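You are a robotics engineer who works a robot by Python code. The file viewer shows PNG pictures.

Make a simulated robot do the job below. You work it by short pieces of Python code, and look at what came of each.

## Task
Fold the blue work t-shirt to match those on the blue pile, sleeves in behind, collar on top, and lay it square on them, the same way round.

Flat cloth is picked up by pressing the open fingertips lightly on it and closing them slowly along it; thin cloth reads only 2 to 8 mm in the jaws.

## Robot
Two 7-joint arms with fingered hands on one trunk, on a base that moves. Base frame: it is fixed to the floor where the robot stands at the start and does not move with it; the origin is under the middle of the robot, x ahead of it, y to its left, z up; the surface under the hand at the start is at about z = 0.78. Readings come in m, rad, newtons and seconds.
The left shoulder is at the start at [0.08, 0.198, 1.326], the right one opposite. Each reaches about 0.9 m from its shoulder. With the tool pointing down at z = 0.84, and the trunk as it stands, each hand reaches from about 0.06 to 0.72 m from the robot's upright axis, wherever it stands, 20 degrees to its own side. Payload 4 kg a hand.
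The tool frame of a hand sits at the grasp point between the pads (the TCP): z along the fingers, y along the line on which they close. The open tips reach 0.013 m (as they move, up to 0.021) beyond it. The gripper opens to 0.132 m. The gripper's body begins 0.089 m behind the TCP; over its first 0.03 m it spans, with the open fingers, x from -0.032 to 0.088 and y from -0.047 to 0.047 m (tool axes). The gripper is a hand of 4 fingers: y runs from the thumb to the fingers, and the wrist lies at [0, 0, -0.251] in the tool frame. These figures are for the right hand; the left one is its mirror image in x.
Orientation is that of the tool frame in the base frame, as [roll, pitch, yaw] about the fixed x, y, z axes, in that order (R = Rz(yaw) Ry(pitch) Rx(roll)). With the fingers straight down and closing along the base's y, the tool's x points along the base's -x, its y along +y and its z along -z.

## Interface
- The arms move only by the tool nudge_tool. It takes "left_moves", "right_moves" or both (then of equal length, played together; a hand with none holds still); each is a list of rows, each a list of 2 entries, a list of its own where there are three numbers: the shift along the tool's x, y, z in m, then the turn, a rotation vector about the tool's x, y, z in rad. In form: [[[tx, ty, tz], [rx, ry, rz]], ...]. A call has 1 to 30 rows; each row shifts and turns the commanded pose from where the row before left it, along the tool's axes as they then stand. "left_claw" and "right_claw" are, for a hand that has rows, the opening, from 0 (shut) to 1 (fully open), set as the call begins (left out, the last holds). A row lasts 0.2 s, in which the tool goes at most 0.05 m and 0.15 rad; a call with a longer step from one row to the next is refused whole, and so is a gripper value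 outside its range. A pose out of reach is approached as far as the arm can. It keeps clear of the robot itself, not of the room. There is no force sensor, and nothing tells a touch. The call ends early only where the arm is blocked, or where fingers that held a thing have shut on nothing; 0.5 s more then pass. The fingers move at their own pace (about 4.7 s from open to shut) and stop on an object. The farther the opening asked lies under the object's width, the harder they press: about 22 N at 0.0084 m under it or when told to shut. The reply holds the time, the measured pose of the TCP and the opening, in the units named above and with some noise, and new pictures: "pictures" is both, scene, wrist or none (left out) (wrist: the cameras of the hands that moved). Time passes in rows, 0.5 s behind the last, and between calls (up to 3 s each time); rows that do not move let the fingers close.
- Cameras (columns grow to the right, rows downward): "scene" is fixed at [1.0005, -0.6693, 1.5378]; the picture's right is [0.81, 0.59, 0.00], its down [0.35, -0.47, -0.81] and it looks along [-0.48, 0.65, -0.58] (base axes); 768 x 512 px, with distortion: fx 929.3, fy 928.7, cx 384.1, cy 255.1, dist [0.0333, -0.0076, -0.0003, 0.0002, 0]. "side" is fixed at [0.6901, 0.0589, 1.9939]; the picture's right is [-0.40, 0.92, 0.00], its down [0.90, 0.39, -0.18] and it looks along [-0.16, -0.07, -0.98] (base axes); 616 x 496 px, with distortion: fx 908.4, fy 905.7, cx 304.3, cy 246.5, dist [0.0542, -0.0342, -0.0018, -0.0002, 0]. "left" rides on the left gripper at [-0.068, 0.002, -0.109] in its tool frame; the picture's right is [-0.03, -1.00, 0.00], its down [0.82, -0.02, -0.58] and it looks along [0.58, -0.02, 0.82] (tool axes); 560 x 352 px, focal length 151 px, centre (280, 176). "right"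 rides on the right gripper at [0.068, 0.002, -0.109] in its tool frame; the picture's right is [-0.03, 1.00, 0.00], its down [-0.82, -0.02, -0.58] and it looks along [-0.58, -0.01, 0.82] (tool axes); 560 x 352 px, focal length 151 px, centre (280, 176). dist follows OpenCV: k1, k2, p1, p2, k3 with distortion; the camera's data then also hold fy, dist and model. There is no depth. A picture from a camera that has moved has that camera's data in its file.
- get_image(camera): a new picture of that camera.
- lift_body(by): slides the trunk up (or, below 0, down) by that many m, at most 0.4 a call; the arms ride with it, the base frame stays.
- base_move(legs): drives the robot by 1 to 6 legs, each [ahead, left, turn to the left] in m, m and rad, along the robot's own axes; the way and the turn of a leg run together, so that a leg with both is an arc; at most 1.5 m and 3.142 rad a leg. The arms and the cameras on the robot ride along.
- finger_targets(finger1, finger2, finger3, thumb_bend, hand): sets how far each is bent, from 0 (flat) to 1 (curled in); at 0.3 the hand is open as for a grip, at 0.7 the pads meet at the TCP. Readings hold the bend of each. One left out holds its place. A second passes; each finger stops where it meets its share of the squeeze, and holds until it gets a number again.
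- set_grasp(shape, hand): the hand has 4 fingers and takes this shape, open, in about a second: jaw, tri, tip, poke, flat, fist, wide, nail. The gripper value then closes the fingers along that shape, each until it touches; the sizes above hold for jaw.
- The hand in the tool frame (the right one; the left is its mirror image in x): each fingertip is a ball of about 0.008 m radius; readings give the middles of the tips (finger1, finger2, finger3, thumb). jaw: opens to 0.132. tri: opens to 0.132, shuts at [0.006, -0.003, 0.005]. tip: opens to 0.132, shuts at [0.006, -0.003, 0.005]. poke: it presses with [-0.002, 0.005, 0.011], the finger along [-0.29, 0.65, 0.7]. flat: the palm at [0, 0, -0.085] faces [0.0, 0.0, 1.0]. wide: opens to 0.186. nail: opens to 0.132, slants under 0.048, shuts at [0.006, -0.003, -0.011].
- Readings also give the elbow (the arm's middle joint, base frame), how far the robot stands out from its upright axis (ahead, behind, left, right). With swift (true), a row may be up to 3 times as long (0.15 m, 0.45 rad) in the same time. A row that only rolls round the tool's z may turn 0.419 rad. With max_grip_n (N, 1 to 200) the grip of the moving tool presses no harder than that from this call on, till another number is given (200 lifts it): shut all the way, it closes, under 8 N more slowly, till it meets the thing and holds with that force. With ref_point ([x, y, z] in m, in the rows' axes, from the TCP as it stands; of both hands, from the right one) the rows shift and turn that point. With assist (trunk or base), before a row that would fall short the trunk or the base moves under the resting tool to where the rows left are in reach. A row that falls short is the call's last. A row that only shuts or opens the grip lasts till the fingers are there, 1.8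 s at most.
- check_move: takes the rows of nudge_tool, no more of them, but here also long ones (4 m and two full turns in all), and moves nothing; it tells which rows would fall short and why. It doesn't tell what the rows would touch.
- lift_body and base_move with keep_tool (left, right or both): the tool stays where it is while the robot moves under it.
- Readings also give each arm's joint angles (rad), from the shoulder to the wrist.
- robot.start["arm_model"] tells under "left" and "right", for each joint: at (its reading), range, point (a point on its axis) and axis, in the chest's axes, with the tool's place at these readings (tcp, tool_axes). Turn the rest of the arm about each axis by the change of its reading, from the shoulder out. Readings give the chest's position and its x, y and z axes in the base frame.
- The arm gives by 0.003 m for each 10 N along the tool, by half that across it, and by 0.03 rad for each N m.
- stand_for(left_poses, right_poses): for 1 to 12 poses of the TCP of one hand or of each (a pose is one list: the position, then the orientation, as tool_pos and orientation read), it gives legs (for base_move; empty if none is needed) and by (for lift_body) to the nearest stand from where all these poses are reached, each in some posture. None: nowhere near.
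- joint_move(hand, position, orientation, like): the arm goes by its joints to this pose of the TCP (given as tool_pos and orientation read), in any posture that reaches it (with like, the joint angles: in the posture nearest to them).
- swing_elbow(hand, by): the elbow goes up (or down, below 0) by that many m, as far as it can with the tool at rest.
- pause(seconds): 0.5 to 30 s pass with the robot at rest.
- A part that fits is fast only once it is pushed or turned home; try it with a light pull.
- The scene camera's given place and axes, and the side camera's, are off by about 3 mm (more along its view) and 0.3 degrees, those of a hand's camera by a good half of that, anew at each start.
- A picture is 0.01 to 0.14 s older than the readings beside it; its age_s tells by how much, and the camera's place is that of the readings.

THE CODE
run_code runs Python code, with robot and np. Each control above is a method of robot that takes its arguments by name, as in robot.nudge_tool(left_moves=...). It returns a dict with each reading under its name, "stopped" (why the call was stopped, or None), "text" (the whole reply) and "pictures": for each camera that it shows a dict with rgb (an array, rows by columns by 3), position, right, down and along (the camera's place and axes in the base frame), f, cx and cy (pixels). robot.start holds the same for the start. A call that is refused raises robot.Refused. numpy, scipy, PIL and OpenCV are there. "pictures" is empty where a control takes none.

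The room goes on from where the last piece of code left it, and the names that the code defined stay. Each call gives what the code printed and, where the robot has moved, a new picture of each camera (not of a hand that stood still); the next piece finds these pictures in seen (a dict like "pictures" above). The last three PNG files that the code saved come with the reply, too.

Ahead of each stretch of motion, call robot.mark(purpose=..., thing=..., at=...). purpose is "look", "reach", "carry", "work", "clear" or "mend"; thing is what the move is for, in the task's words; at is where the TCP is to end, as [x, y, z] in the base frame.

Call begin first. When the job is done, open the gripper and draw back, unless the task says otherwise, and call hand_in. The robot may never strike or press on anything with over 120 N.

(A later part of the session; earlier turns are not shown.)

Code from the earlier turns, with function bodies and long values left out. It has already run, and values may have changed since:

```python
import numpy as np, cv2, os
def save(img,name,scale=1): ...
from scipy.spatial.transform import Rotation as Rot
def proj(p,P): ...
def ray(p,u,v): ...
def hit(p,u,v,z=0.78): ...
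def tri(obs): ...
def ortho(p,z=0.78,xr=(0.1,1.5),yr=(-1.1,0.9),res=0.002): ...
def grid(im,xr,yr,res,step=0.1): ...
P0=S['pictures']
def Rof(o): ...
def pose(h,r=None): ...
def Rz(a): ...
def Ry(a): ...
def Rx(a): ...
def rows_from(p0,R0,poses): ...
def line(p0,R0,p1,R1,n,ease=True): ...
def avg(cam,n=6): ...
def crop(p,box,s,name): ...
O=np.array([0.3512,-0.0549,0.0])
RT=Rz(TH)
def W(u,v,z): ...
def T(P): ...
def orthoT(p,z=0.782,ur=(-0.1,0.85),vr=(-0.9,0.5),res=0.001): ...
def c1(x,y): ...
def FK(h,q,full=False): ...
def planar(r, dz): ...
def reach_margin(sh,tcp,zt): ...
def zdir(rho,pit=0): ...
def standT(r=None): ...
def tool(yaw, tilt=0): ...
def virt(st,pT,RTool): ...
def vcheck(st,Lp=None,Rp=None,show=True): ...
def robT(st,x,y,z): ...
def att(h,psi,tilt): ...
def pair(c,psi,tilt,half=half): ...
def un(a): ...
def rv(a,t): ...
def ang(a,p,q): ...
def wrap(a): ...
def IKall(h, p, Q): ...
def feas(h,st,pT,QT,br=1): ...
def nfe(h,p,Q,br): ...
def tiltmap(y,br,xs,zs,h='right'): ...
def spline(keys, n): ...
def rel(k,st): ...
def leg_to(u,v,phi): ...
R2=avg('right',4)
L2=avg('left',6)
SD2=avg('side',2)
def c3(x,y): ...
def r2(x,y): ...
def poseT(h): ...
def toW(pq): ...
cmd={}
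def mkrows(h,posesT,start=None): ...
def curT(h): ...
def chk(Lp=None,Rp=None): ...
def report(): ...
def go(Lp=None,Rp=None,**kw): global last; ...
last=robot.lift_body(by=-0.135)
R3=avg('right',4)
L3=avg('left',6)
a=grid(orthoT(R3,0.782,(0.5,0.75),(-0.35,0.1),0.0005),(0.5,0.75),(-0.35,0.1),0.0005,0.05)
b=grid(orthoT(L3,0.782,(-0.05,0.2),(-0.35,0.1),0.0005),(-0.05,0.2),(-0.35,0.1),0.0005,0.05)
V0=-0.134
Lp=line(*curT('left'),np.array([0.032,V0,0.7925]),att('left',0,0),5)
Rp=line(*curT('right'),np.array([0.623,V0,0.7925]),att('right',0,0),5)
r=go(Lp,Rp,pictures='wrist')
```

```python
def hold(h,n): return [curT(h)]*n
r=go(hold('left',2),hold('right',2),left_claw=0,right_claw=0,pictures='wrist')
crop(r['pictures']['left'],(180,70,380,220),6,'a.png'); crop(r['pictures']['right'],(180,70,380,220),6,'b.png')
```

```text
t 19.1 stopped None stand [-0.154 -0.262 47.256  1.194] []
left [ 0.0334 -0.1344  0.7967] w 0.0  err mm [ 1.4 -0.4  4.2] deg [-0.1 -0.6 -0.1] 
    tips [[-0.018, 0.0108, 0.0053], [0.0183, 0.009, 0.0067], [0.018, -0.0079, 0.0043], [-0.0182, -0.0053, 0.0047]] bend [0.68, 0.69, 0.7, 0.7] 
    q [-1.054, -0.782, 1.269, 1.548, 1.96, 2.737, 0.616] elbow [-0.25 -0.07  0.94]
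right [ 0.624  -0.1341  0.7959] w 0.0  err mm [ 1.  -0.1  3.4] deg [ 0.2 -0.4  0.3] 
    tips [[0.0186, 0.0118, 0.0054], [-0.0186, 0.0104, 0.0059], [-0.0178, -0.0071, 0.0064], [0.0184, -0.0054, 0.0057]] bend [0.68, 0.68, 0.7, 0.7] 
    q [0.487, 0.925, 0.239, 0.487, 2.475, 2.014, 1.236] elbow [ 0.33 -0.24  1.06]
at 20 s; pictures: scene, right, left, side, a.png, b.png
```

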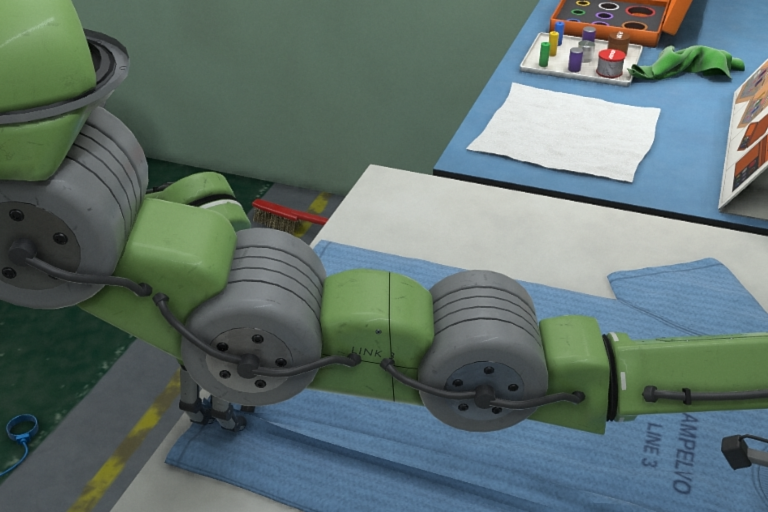

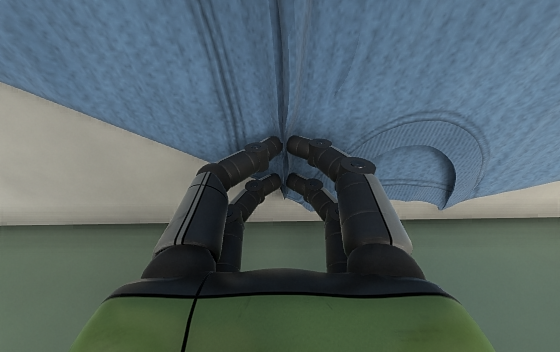

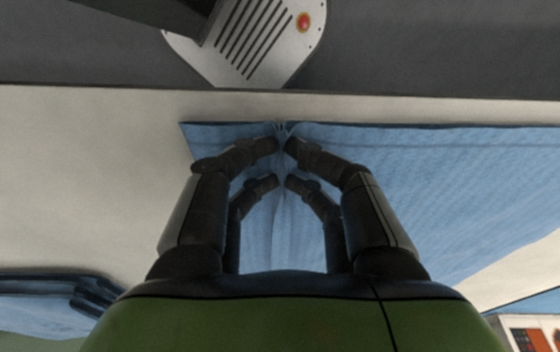

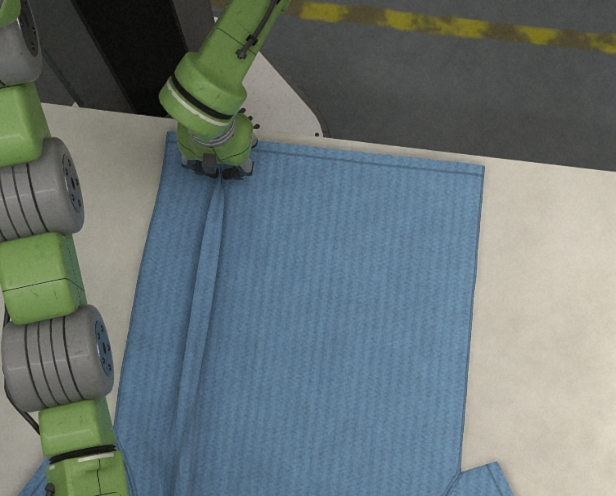

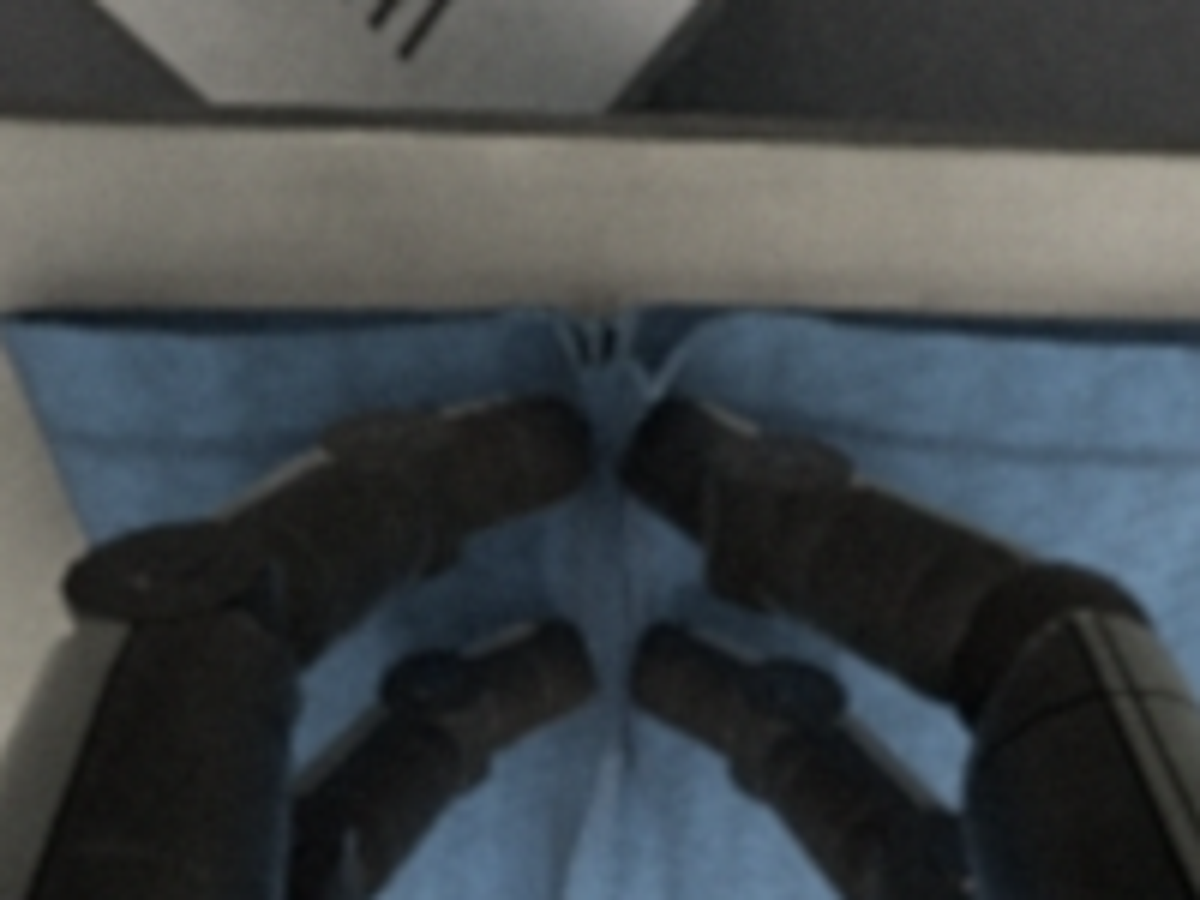

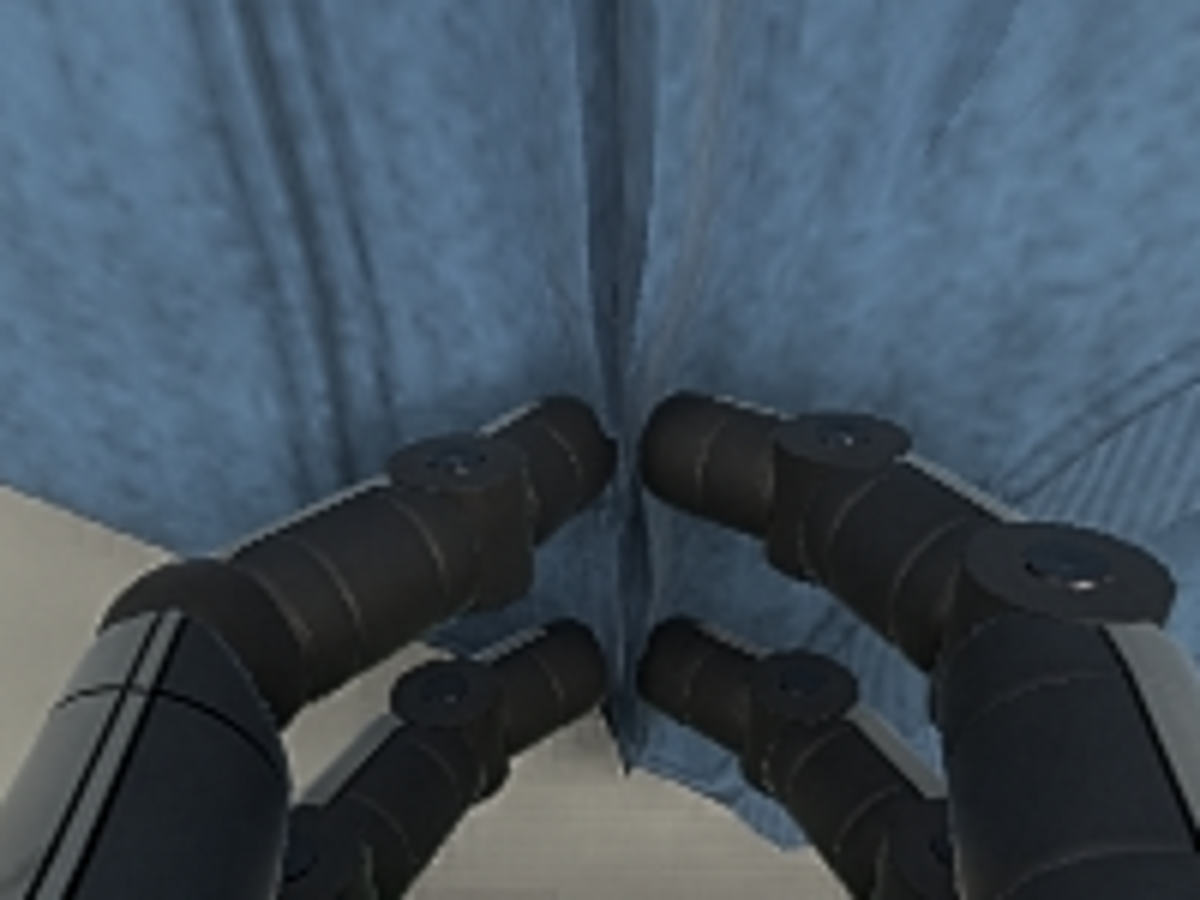

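```python
robot.mark(purpose="work",thing="blue t-shirt: lift it by the right fold line so that the sleeve hangs behind",at=[float(a) for a in W(0.623,V0,1.02)])
def trunk(by,**kw):
    global last
    last=robot.lift_body(by=by,**kw)
    if not kw:
        for h in cmd: cmd[h]=(cmd[h][0]+[0,0,by],cmd[h][1])
    report()
trunk(0.07)
a=avg('left',3); b=avg('right',2)
crop(a,(130,40,430,260),4,'a.png'); crop(b,(130,40,430,260),4,'b.png')
```

```text
t 22.1 stopped None stand [-0.154 -0.262 47.256  1.259] []
left [ 0.0333 -0.1336  0.8619] w 0.0  err mm [ 1.3  0.4 -0.6] deg [-0.1 -0.2 -0.1] 
    tips [[-0.018, 0.0108, 0.0053], [0.0183, 0.009, 0.0067], [0.018, -0.0079, 0.0043], [-0.0185, -0.0066, 0.0059]] bend [0.68, 0.69, 0.7, 0.7] 
    q [-1.054, -0.833, 1.346, 1.496, 2.018, 2.67, 0.675] elbow [-0.25 -0.07  1.02]
right [ 0.6243 -0.1338  0.861 ] w 0.0  err mm [ 1.3  0.2 -1.5] deg [ 0.1 -0.  -0.1] 
    tips [[0.0172, 0.0117, 0.0067], [-0.0186, 0.0104, 0.0059], [-0.0178, -0.0071, 0.0064], [0.0184, -0.0054, 0.0057]] bend [0.68, 0.68, 0.7, 0.7] 
    q [0.487, 0.92, 0.276, 0.443, 2.478, 2.005, 1.246] elbow [ 0.33 -0.24  1.13]
at 23 s; pictures: scene, right, left, side, a.png, b.png
```

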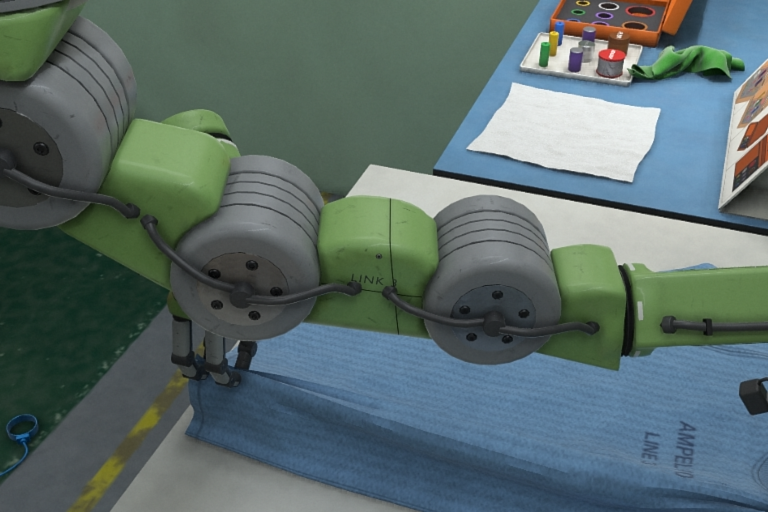

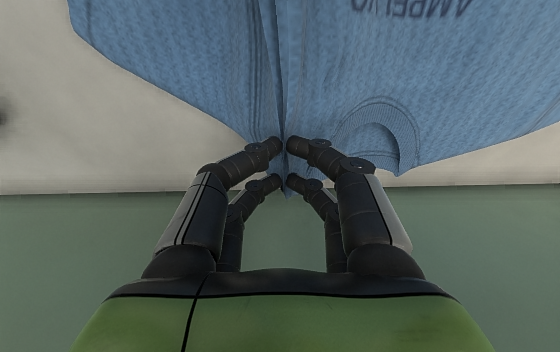

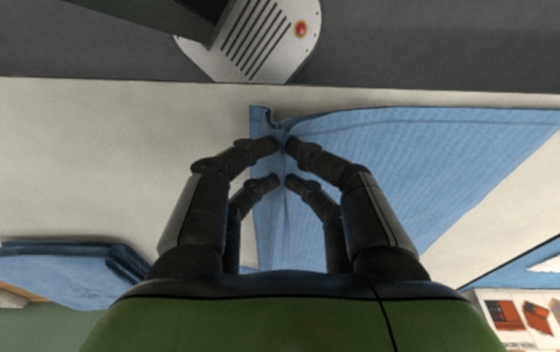

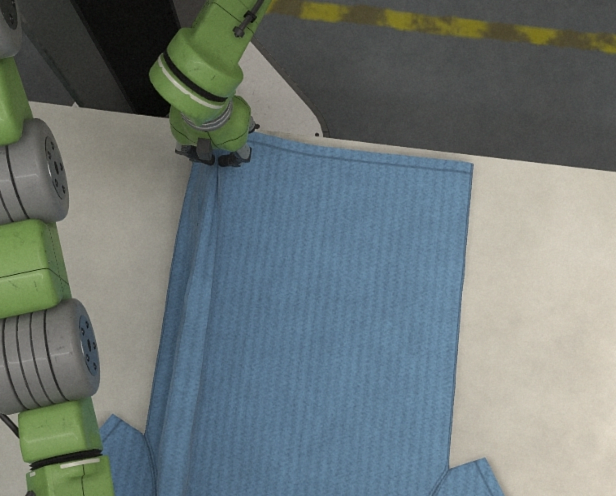

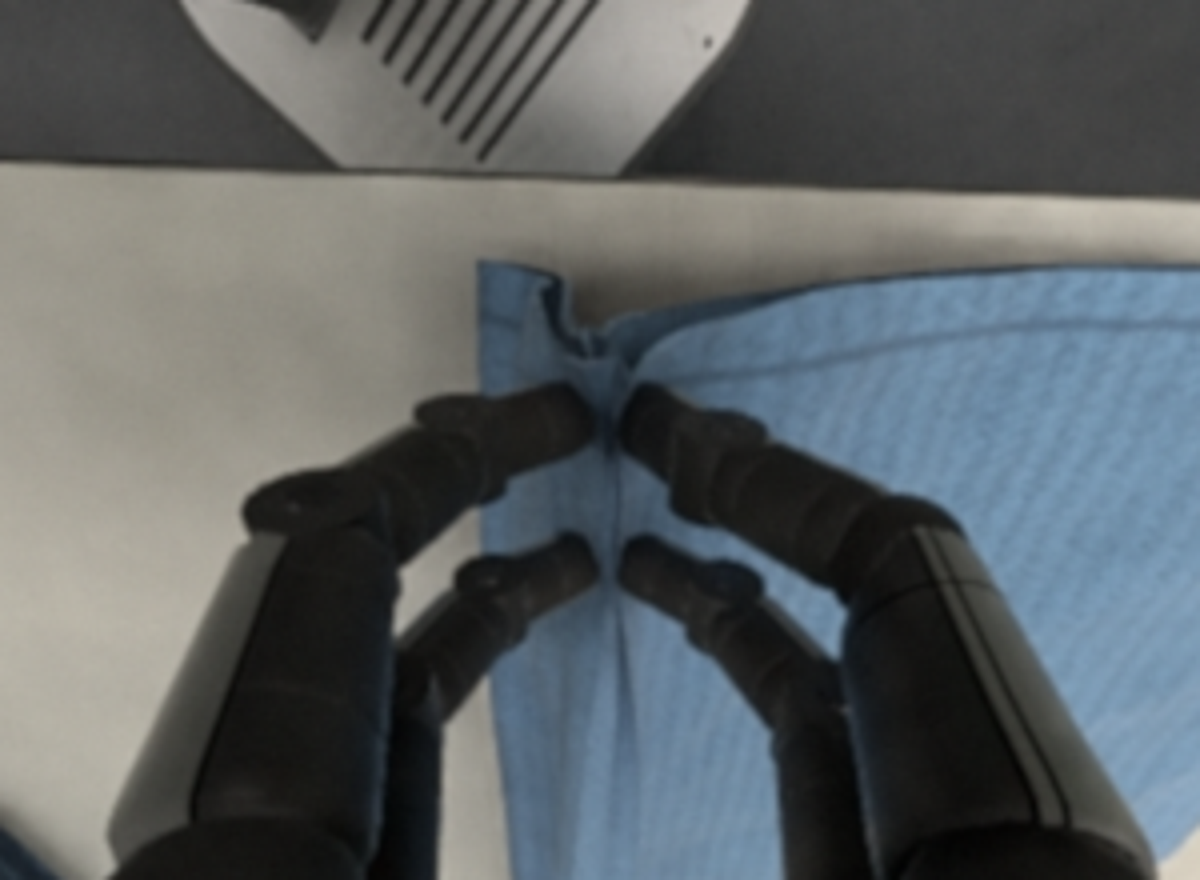

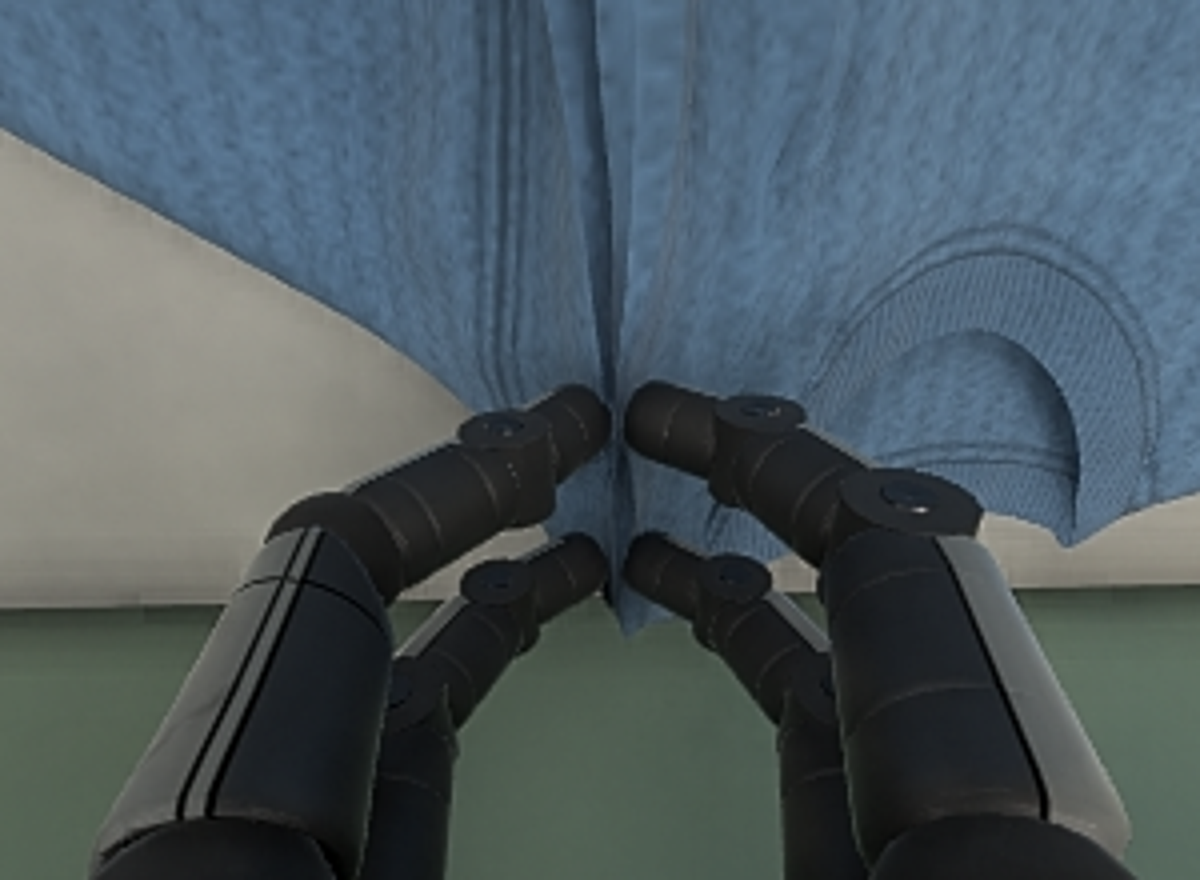

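```python
trunk(0.155)
half=0.295
def pair(c,psi,tilt):
    e=Rz(psi)@np.array([1.,0,0]); c=np.array(c,float)
    return (c-half*e,att('left',psi,tilt)),(c+half*e,att('right',psi,tilt))
st=standT(); cl,cr=curT('left')[0],curT('right')[0]; cc=(cl+cr)/2
c0=Rz(-st[2])@(cc-[st[0],st[1],st[3]]); print(c0,np.linalg.norm(cl-cr))
liftkeys=[(c0[0],c0[1],c0[2],-st[2],0),(0.50,-0.14,-0.35,-66,16),(0.57,-0.04,-0.24,-83,35),(0.56,0,-0.10,-90,50)]
PP=[rel(k,st) for k in spline(liftkeys,26)]
Lp=[a for a,b in PP];Rp=[b for a,b in PP]
ok=chk(Lp,Rp); print(np.round(Lp[-1][0],3),np.round(Rp[-1][0],3))
```

```text
t 25.0 stopped None stand [-0.154 -0.262 47.256  1.412] []
left [ 0.0336 -0.1338  1.0166] w 0.0  err mm [ 1.6  0.2 -0.9] deg [-0.1  0.  -0. ] 
    tips [[-0.018, 0.0108, 0.0053], [0.0183, 0.009, 0.0067], [0.018, -0.0079, 0.0043], [-0.0185, -0.0066, 0.0059]] bend [0.68, 0.69, 0.7, 0.7] 
    q [-1.056, -0.84, 1.363, 1.484, 2.014, 2.676, 0.674] elbow [-0.25 -0.07  1.17]
right [ 0.6244 -0.1344  1.0162] w 0.0  err mm [ 1.4 -0.4 -1.3] deg [ 0.1 -0.  -0.1] 
    tips [[0.0172, 0.0117, 0.0067], [-0.0186, 0.0104, 0.0059], [-0.0178, -0.0071, 0.0064], [0.0184, -0.0054, 0.0057]] bend [0.68, 0.68, 0.7, 0.7] 
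    q [0.487, 0.913, 0.297, 0.433, 2.475, 2.011, 1.243] elbow [ 0.33 -0.24  1.28]
[ 0.4209859  -0.26713376 -0.3945    ] 0.5910000000000003
every row is in reach [(np.float64(0.036), np.float64(0.068), 26), (np.float64(0.021), np.float64(0.068), 26)]
[0.009 0.35  1.312] [ 0.442 -0.051  1.312]
at 26 s; pictures: scene, right, left, side
```

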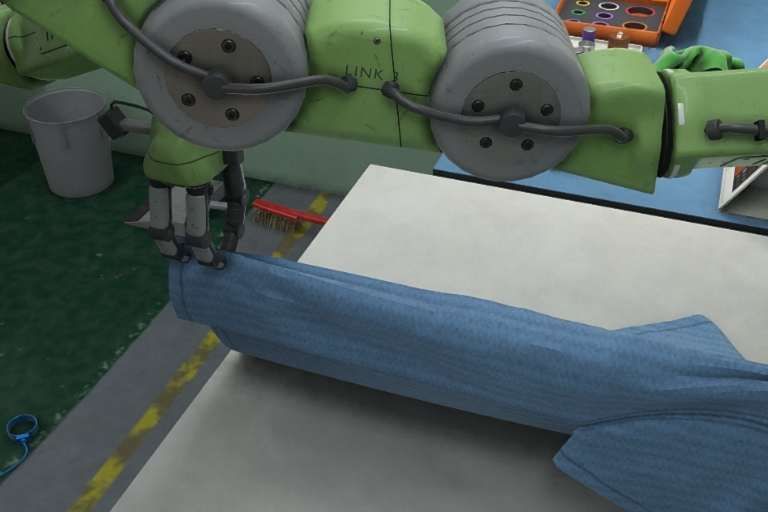

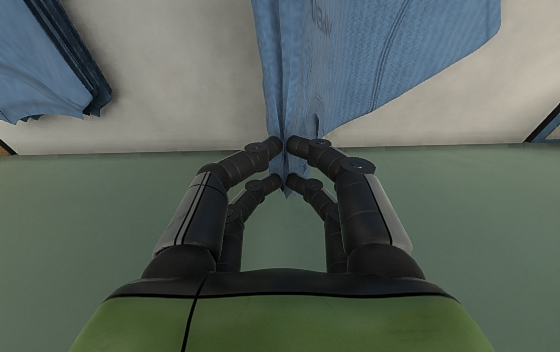

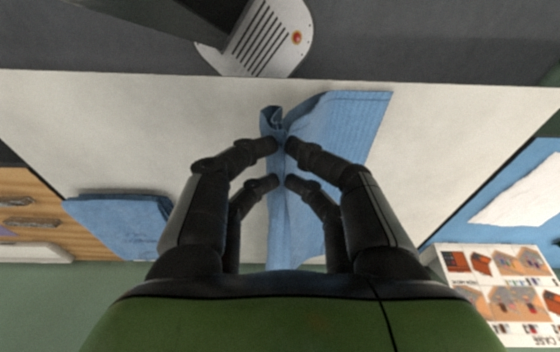

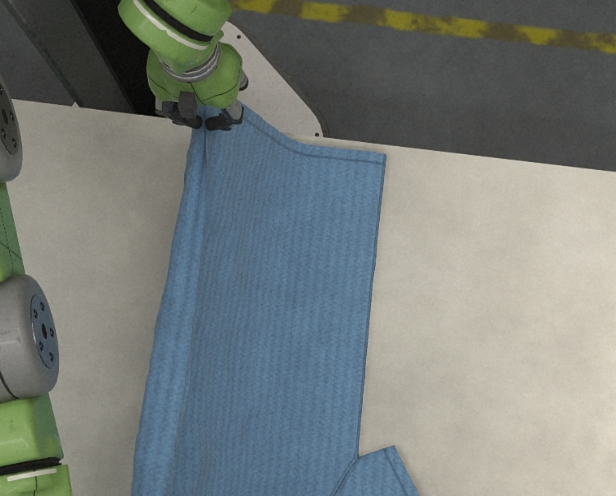

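```python
R4=avg('right',4); L4=avg('left',6)
report()
print(np.round(R4['position'],3),np.round(pose('right')[0],3))
robot.mark(purpose="work",thing="blue t-shirt: lift it free and turn it along the table",at=[float(a) for a in W(*Rp[-1][0])])
if chk(Lp,Rp): r=go(Lp,Rp)
```

```text
t 25.0 stopped None stand [-0.154 -0.262 47.256  1.412] []
left [ 0.0336 -0.1338  1.0166] w 0.0  err mm [ 1.6  0.2 -0.9] deg [-0.1  0.  -0. ] 
    tips [[-0.018, 0.0108, 0.0053], [0.0183, 0.009, 0.0067], [0.018, -0.0079, 0.0043], [-0.0185, -0.0066, 0.0059]] bend [0.68, 0.69, 0.7, 0.7] 
    q [-1.056, -0.84, 1.363, 1.484, 2.014, 2.676, 0.674] elbow [-0.25 -0.07  1.17]
right [ 0.6244 -0.1344  1.0162] w 0.0  err mm [ 1.4 -0.4 -1.3] deg [ 0.1 -0.  -0.1] 
    tips [[0.0172, 0.0117, 0.0067], [-0.0186, 0.0104, 0.0059], [-0.0178, -0.0071, 0.0064], [0.0184, -0.0054, 0.0057]] bend [0.68, 0.68, 0.7, 0.7] 
    q [0.487, 0.913, 0.297, 0.433, 2.475, 2.011, 1.243] elbow [ 0.33 -0.24  1.28]
[ 0.922 -0.024  1.126] [ 0.988 -0.008  1.016]
every row is in reach [(np.float64(0.036), np.float64(0.068), 26), (np.float64(0.021), np.float64(0.068), 26)]
t 31.8 stopped None stand [-0.154 -0.262 47.256  1.412] []
left [0.009  0.3508 1.3103] w 0.0  err mm [-0.   1.2 -1.7] deg [ 0.1 -0.1  0. ] 
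    tips [[-0.0183, 0.0109, 0.0052], [0.018, 0.0084, 0.005], [0.0179, -0.009, 0.0061], [-0.0191, -0.0067, 0.0057]] bend [0.69, 0.7, 0.69, 0.7] 
    q [0.337, -0.298, 1.503, 1.424, 2.618, 2.217, -0.953] elbow [-0.2   0.04  1.23]
right [ 0.443  -0.0505  1.3111] w 0.0  err mm [ 0.6  0.3 -0.9] deg [-0.   0.   0.4] 
    tips [[0.0181, 0.0113, 0.0059], [-0.0179, 0.0117, 0.0074], [-0.0185, -0.0054, 0.0067], [0.0163, -0.0048, 0.0053]] bend [0.68, 0.67, 0.71, 0.7] 
    q [0.332, -0.047, 1.155, 1.669, 2.445, 2.478, 2.049] elbow [ 0.19 -0.26  1.2 ]
at 32 s; pictures: scene, right, left, side
```

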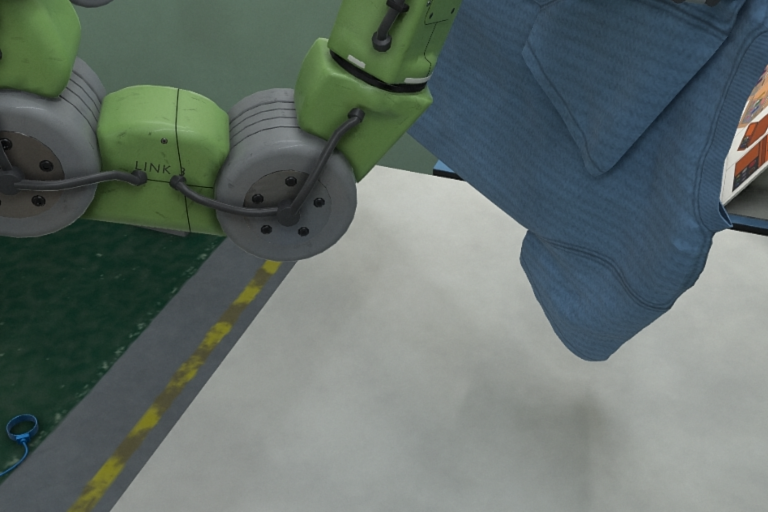

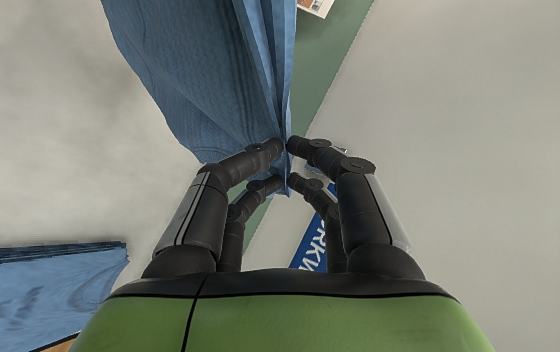

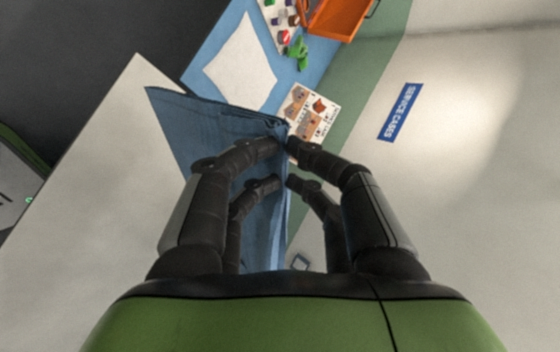

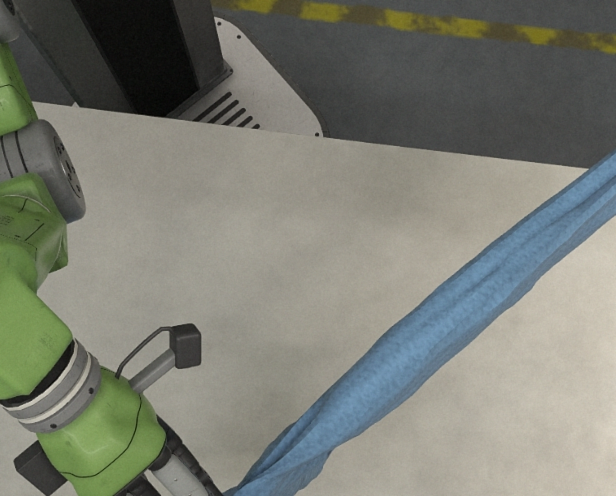

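```python
print('ring',np.round(T(hit(P0['scene'],22,428,0)),2),np.round(T(hit(P0['scene'],0,475,0)),2),'stool',np.round(T(hit(L2,143,157,0)),2),np.round(T(hit(L2,112,230,0.25)),2))
def drive(legs,**kw):
    global last
    x0,y0,h0=last['robot x, y, heading']
    last=robot.base_move(legs=legs,**kw)
    x1,y1,h1=last['robot x, y, heading']; A=Rz(np.degrees(h1-h0))
    if not kw:
        for h in cmd: cmd[h]=(A@(cmd[h][0]-[x0,y0,0])+[x1,y1,0],A@cmd[h][1])
    report()
leg=leg_to(-0.41,-0.02,0); print(leg)
robot.mark(purpose="carry",thing="blue t-shirt, hanging, to above the table's front",at=[float(a) for a in W(0.15,-0.315,1.31)])
drive([leg])
```

```text
ring [-0.81  0.34  0.  ] [-0.77  0.21  0.  ] stool [-1.19  0.45  0.  ] [-1.91  0.26  0.25]
[-0.14119214560023552, 0.33338679888603956, -0.82476600267293]
t 35.6 stopped None stand [-0.412 -0.02   0.101  1.412] []
left [0.1455 0.2802 1.3108] w 0.0  err mm [-2.2  4.2 -1.2] deg [-0.1 -0.2  0.2] 
    tips [[-0.0183, 0.0109, 0.0052], [0.018, 0.0084, 0.005], [0.0179, -0.009, 0.0061], [-0.0203, -0.0059, 0.0049]] bend [0.69, 0.7, 0.69, 0.7] 
    q [0.337, -0.298, 1.503, 1.424, 2.62, 2.215, -0.951] elbow [-0.22  0.22  1.22]
right [ 0.1477 -0.3111  1.3122] w 0.0  err mm [-1.1  2.8  0.2] deg [-0.1 -0.1  0.1] 
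    tips [[0.0181, 0.0113, 0.0059], [-0.0179, 0.0117, 0.0074], [-0.0185, -0.0054, 0.0067], [0.0163, -0.0048, 0.0053]] bend [0.68, 0.67, 0.71, 0.7] 
    q [0.328, -0.051, 1.159, 1.67, 2.436, 2.48, 2.053] elbow [-0.18 -0.27  1.2 ]
at 36 s; pictures: scene, right, left, side
```

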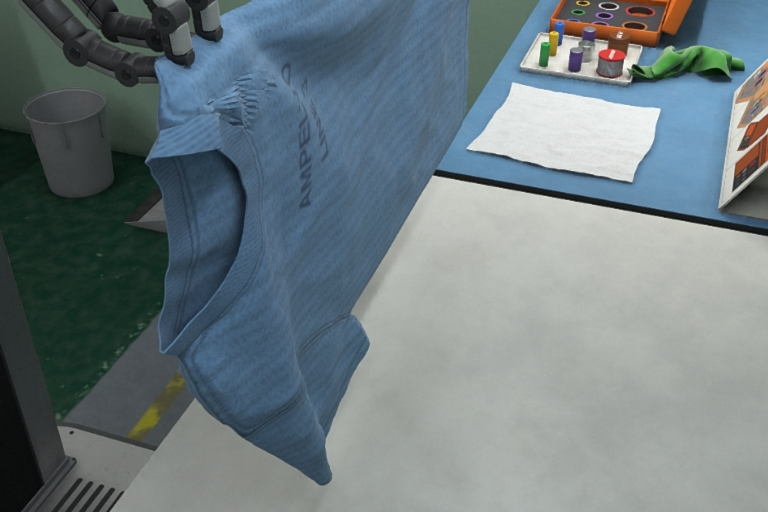

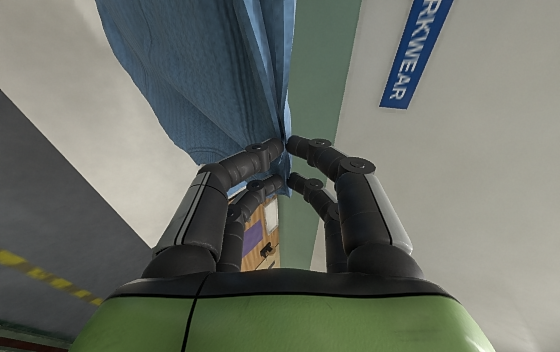

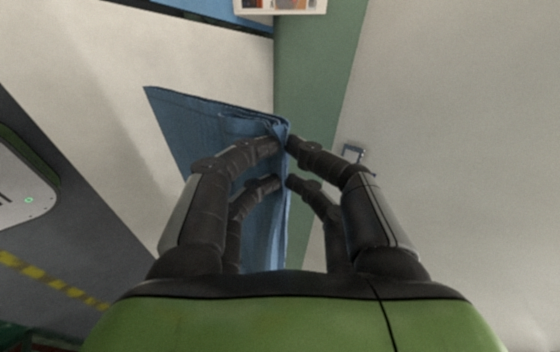

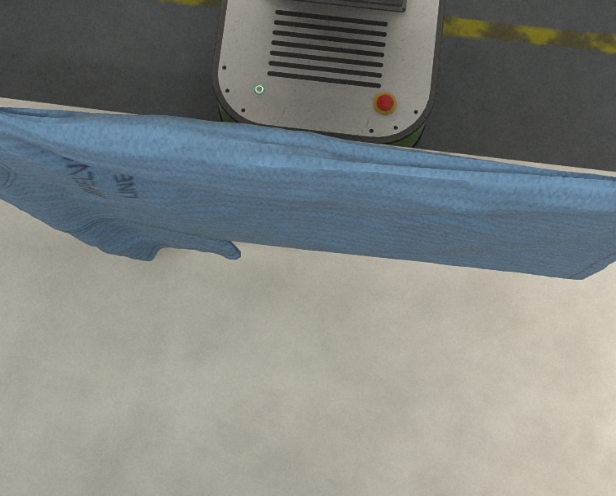

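```python
SC5=avg('scene',2); SD5=avg('side',2); L5=avg('left',4); R5=avg('right',3)
for n,o in [('hem corner',[(SD5,583,279),(L5,144.5,86.5),(SC5,467,114)]),('sleeve tip',[(SC5,325,484),(SD5,152,260)]),('cuff corner',[(SC5,369,345),(SD5,240,256)]),('A of print',[(SC5,305,203),(SD5,100,194)])]:
    X,e=tri(o); print(n,np.round(T(X),3),e)
def resync():
    d=np.mean([pose(h)[0]-cmd[h][0] for h in cmd],0); d[2]=0
    for h in cmd: cmd[h]=(cmd[h][0]+d,cmd[h][1])
resync(); print(curT('left')[0],curT('right')[0])
save(SC5['rgb'],'a.png',2); crop(L5,(120,60,340,280),5,'b.png'); save(SD5['rgb'],'c.png',2)
```

```text
hem corner [0.166 0.315 0.959] [array([ 2.6, -4.6]), array([ 8. , -1.4]), array([-6.6,  3.4])]
sleeve tip [ 0.186 -0.21   0.811] [array([2.2, 0.5]), array([-0.2, -1.6])]
cuff corner [ 0.184 -0.087  0.893] [array([-1.5, -0.3]), array([0.1, 1.4])]
A of print [ 0.178 -0.206  1.139] [array([-0.5, -0.1]), array([0.1, 0.5])]
[0.14607572 0.27952981 1.312     ] [ 0.14711766 -0.31046927  1.312     ]
at 37 s; pictures: a.png, b.png, c.png
```

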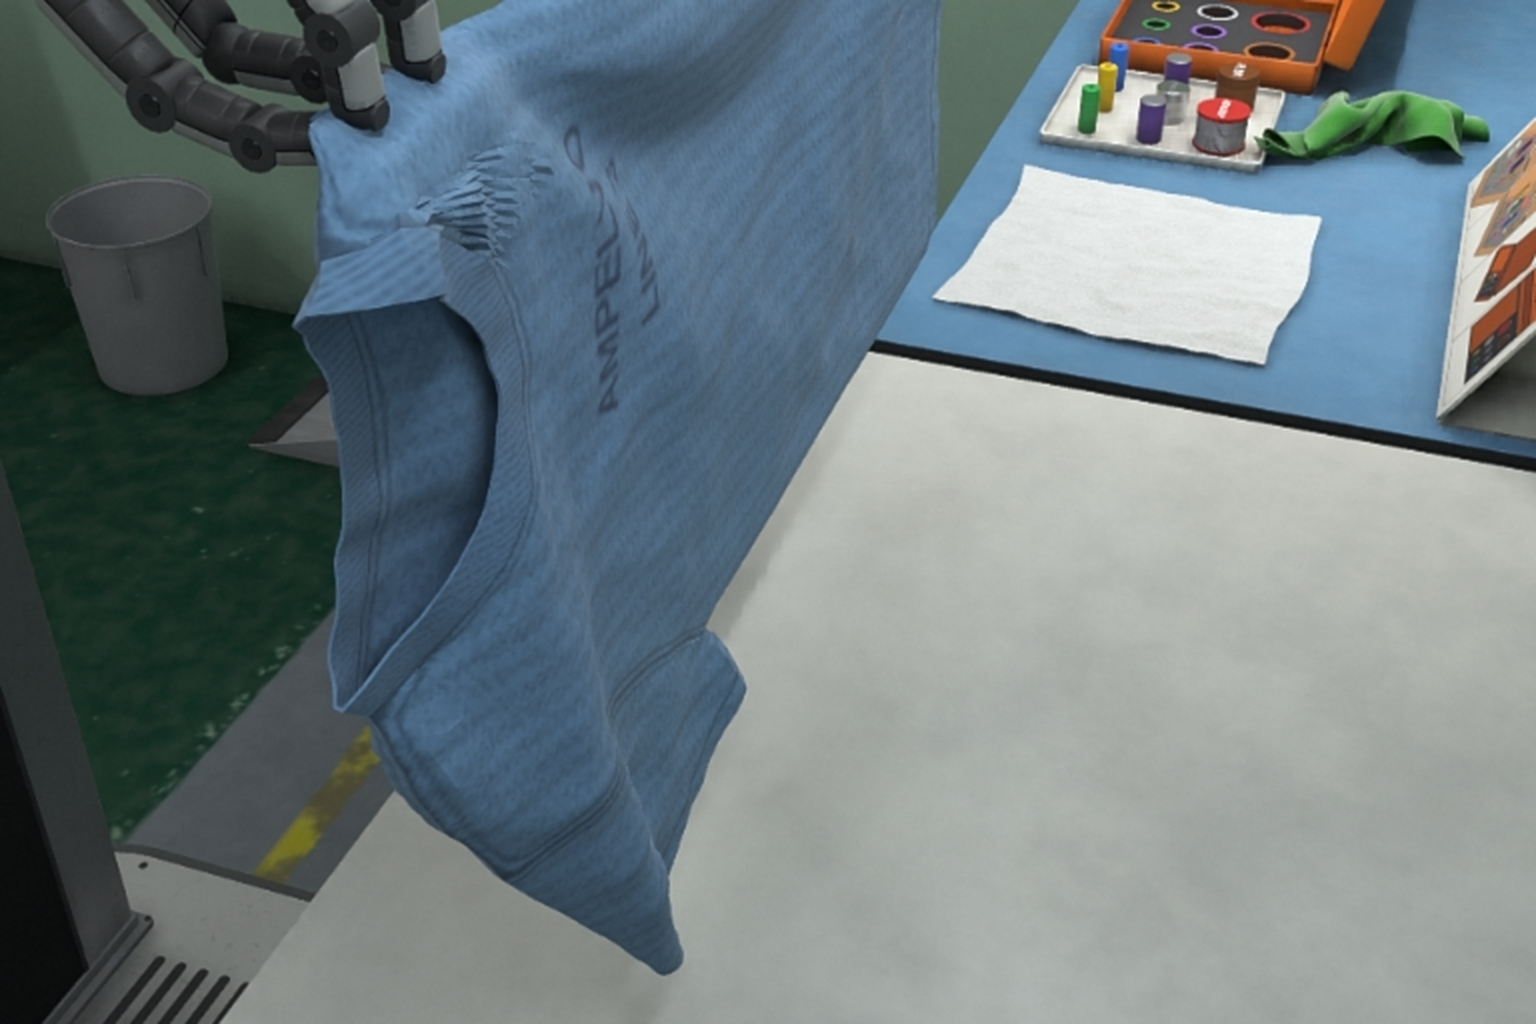

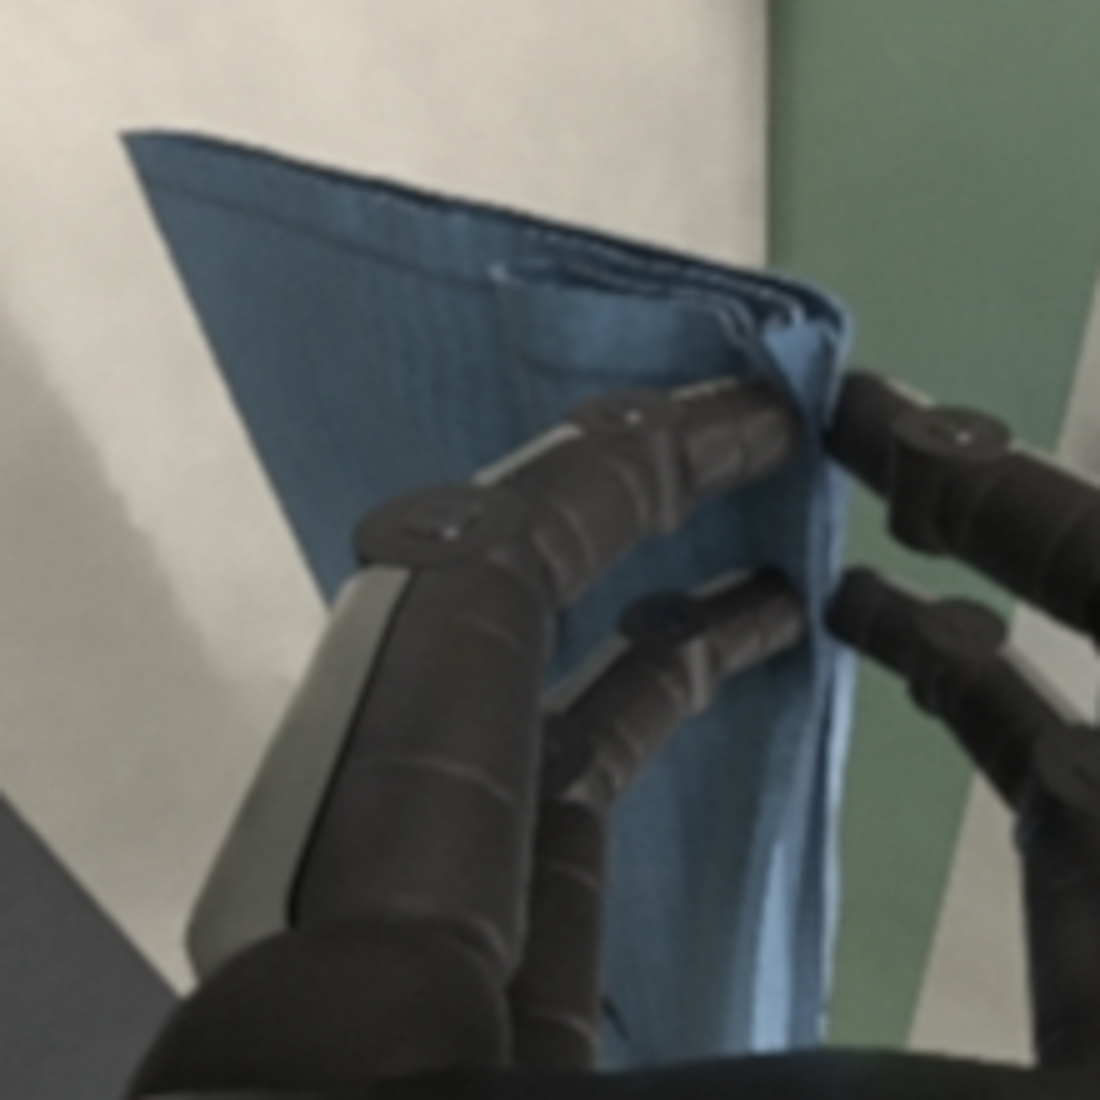

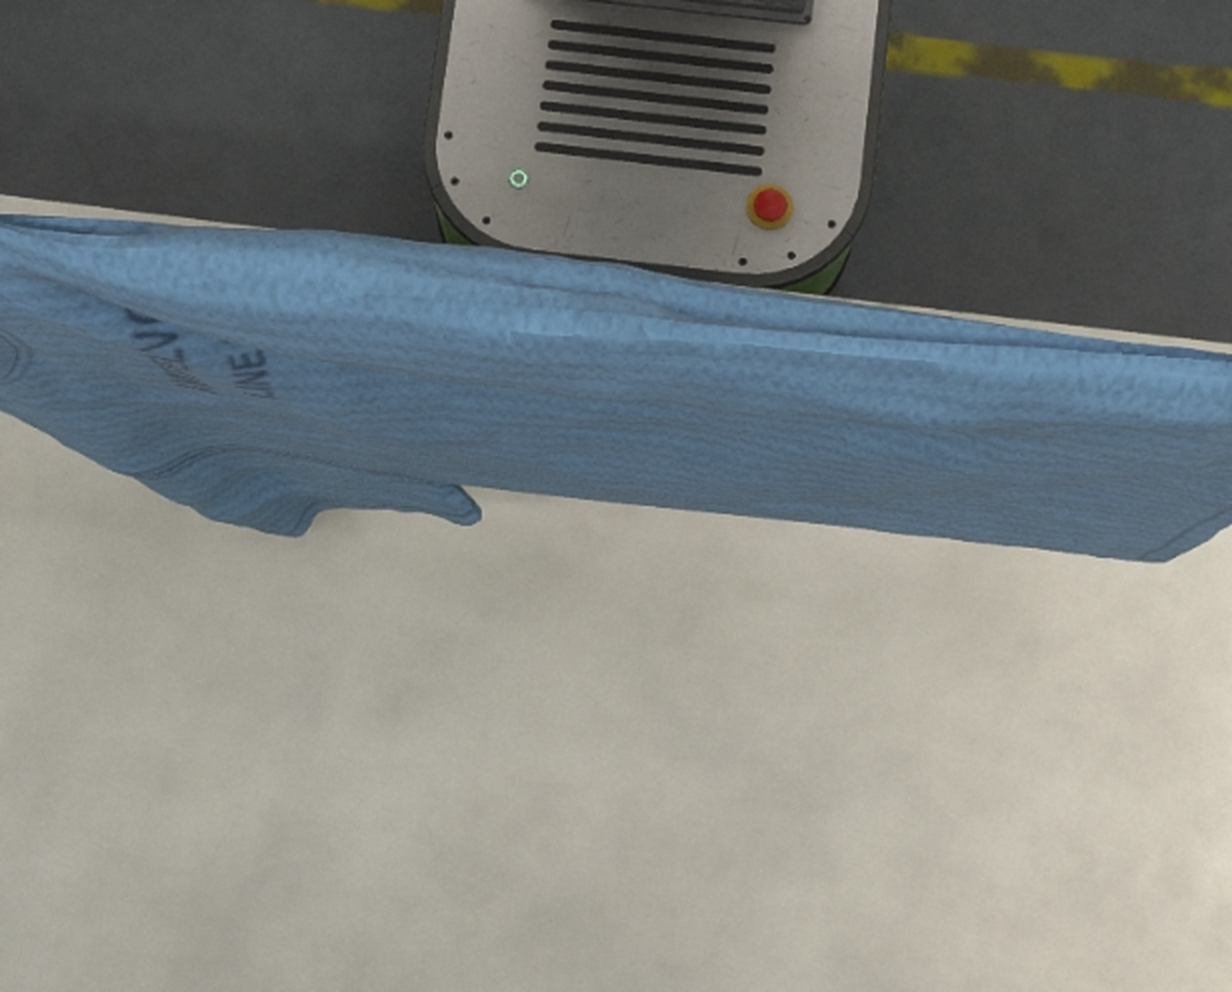

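```python
VC=float((curT('left')[0][1]+curT('right')[0][1])/2); U0=float((curT('left')[0][0]+curT('right')[0][0])/2)
def sweep(keys,n,vc=None):
    PP=[pair((k[0],VC if vc is None else vc,k[1]),-90,k[2]) for k in spline(keys,n)]
    return [a for a,b in PP],[b for a,b in PP]
Lp,Rp=sweep([(U0,1.312,50),(0.205,1.245,46),(0.29,1.178,40),(0.378,1.112,33)],16)
robot.mark(purpose="work",thing="blue t-shirt: lay the left sleeve and side down to fold them behind",at=[float(a) for a in W(*Rp[-1][0])])
if chk(Lp,Rp): r=go(Lp,Rp)
```

```text
every row is in reach [(np.float64(0.026), np.float64(0.025), 16), (np.float64(0.026), np.float64(0.025), 16)]
t 41.6 stopped None stand [-0.412 -0.02   0.101  1.409] []
left [0.3783 0.28   1.1124] w 0.0  err mm [0.3 0.4 0.4] deg [ 0.  -0.1  0.1] 
    tips [[-0.0183, 0.0109, 0.0052], [0.0171, 0.0076, 0.0063], [0.0179, -0.009, 0.0061], [-0.0203, -0.0059, 0.0049]] bend [0.69, 0.7, 0.69, 0.7] 
    q [0.173, 0.682, 0.595, 0.609, 2.779, 1.566, -0.635] elbow [-0.06  0.23  1.26]
right [ 0.3798 -0.3118  1.1117] w 0.0  err mm [ 1.8 -1.4 -0.3] deg [ 0.1 -0.3  0.2] 
    tips [[0.0181, 0.0103, 0.0061], [-0.0179, 0.0117, 0.0074], [-0.0185, -0.0054, 0.0067], [0.0181, -0.0048, 0.0061]] bend [0.68, 0.67, 0.71, 0.7] 
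    q [0.171, 0.733, 0.387, 0.836, 2.742, 1.648, 2.487] elbow [-0.06 -0.26  1.24]
at 42 s; pictures: scene, right, left, side
```

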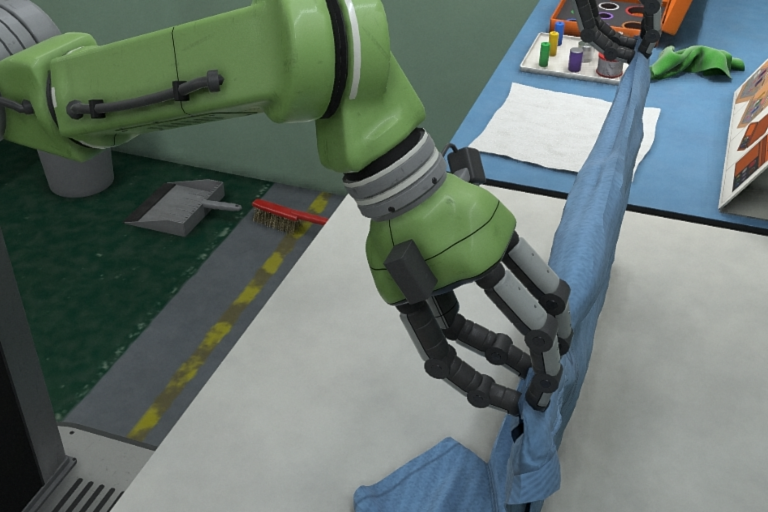

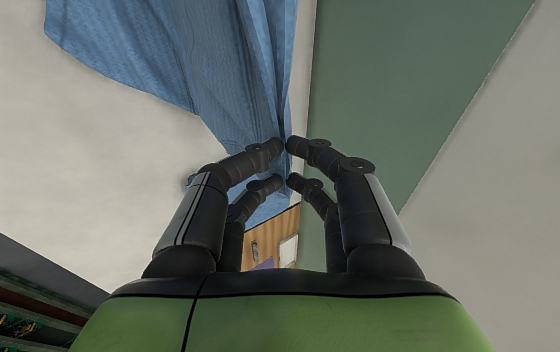

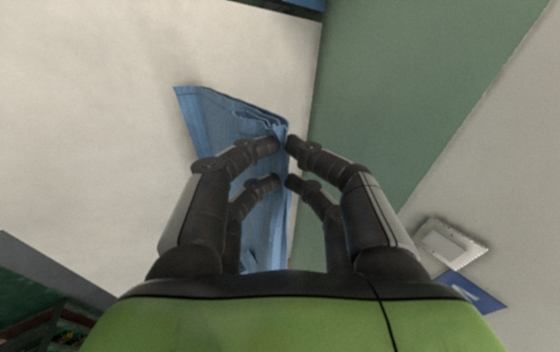

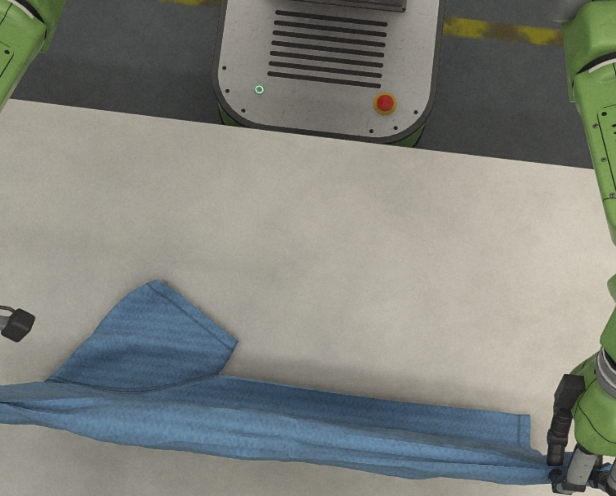

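```python
SD6=avg('side',2); L6=avg('left',3)
for uv in [(529,415),(380,397),(222,375),(156,280),(238,342)]: print(uv,np.round(T(hit(SD6,*uv,0.783)),3))
print(np.round(T(hit(L6,173,87,0.783)),3))
crop(L6,(140,60,340,260),5,'b.png')
```

```text
(529, 415) [0.328 0.306 0.783]
(380, 397) [0.329 0.11  0.783]
(222, 375) [ 0.326 -0.1    0.783]
(156, 280) [ 0.211 -0.205  0.783]
(238, 342) [ 0.28  -0.085  0.783]
[0.327 0.313 0.783]
at 43 s; pictures: b.png
```

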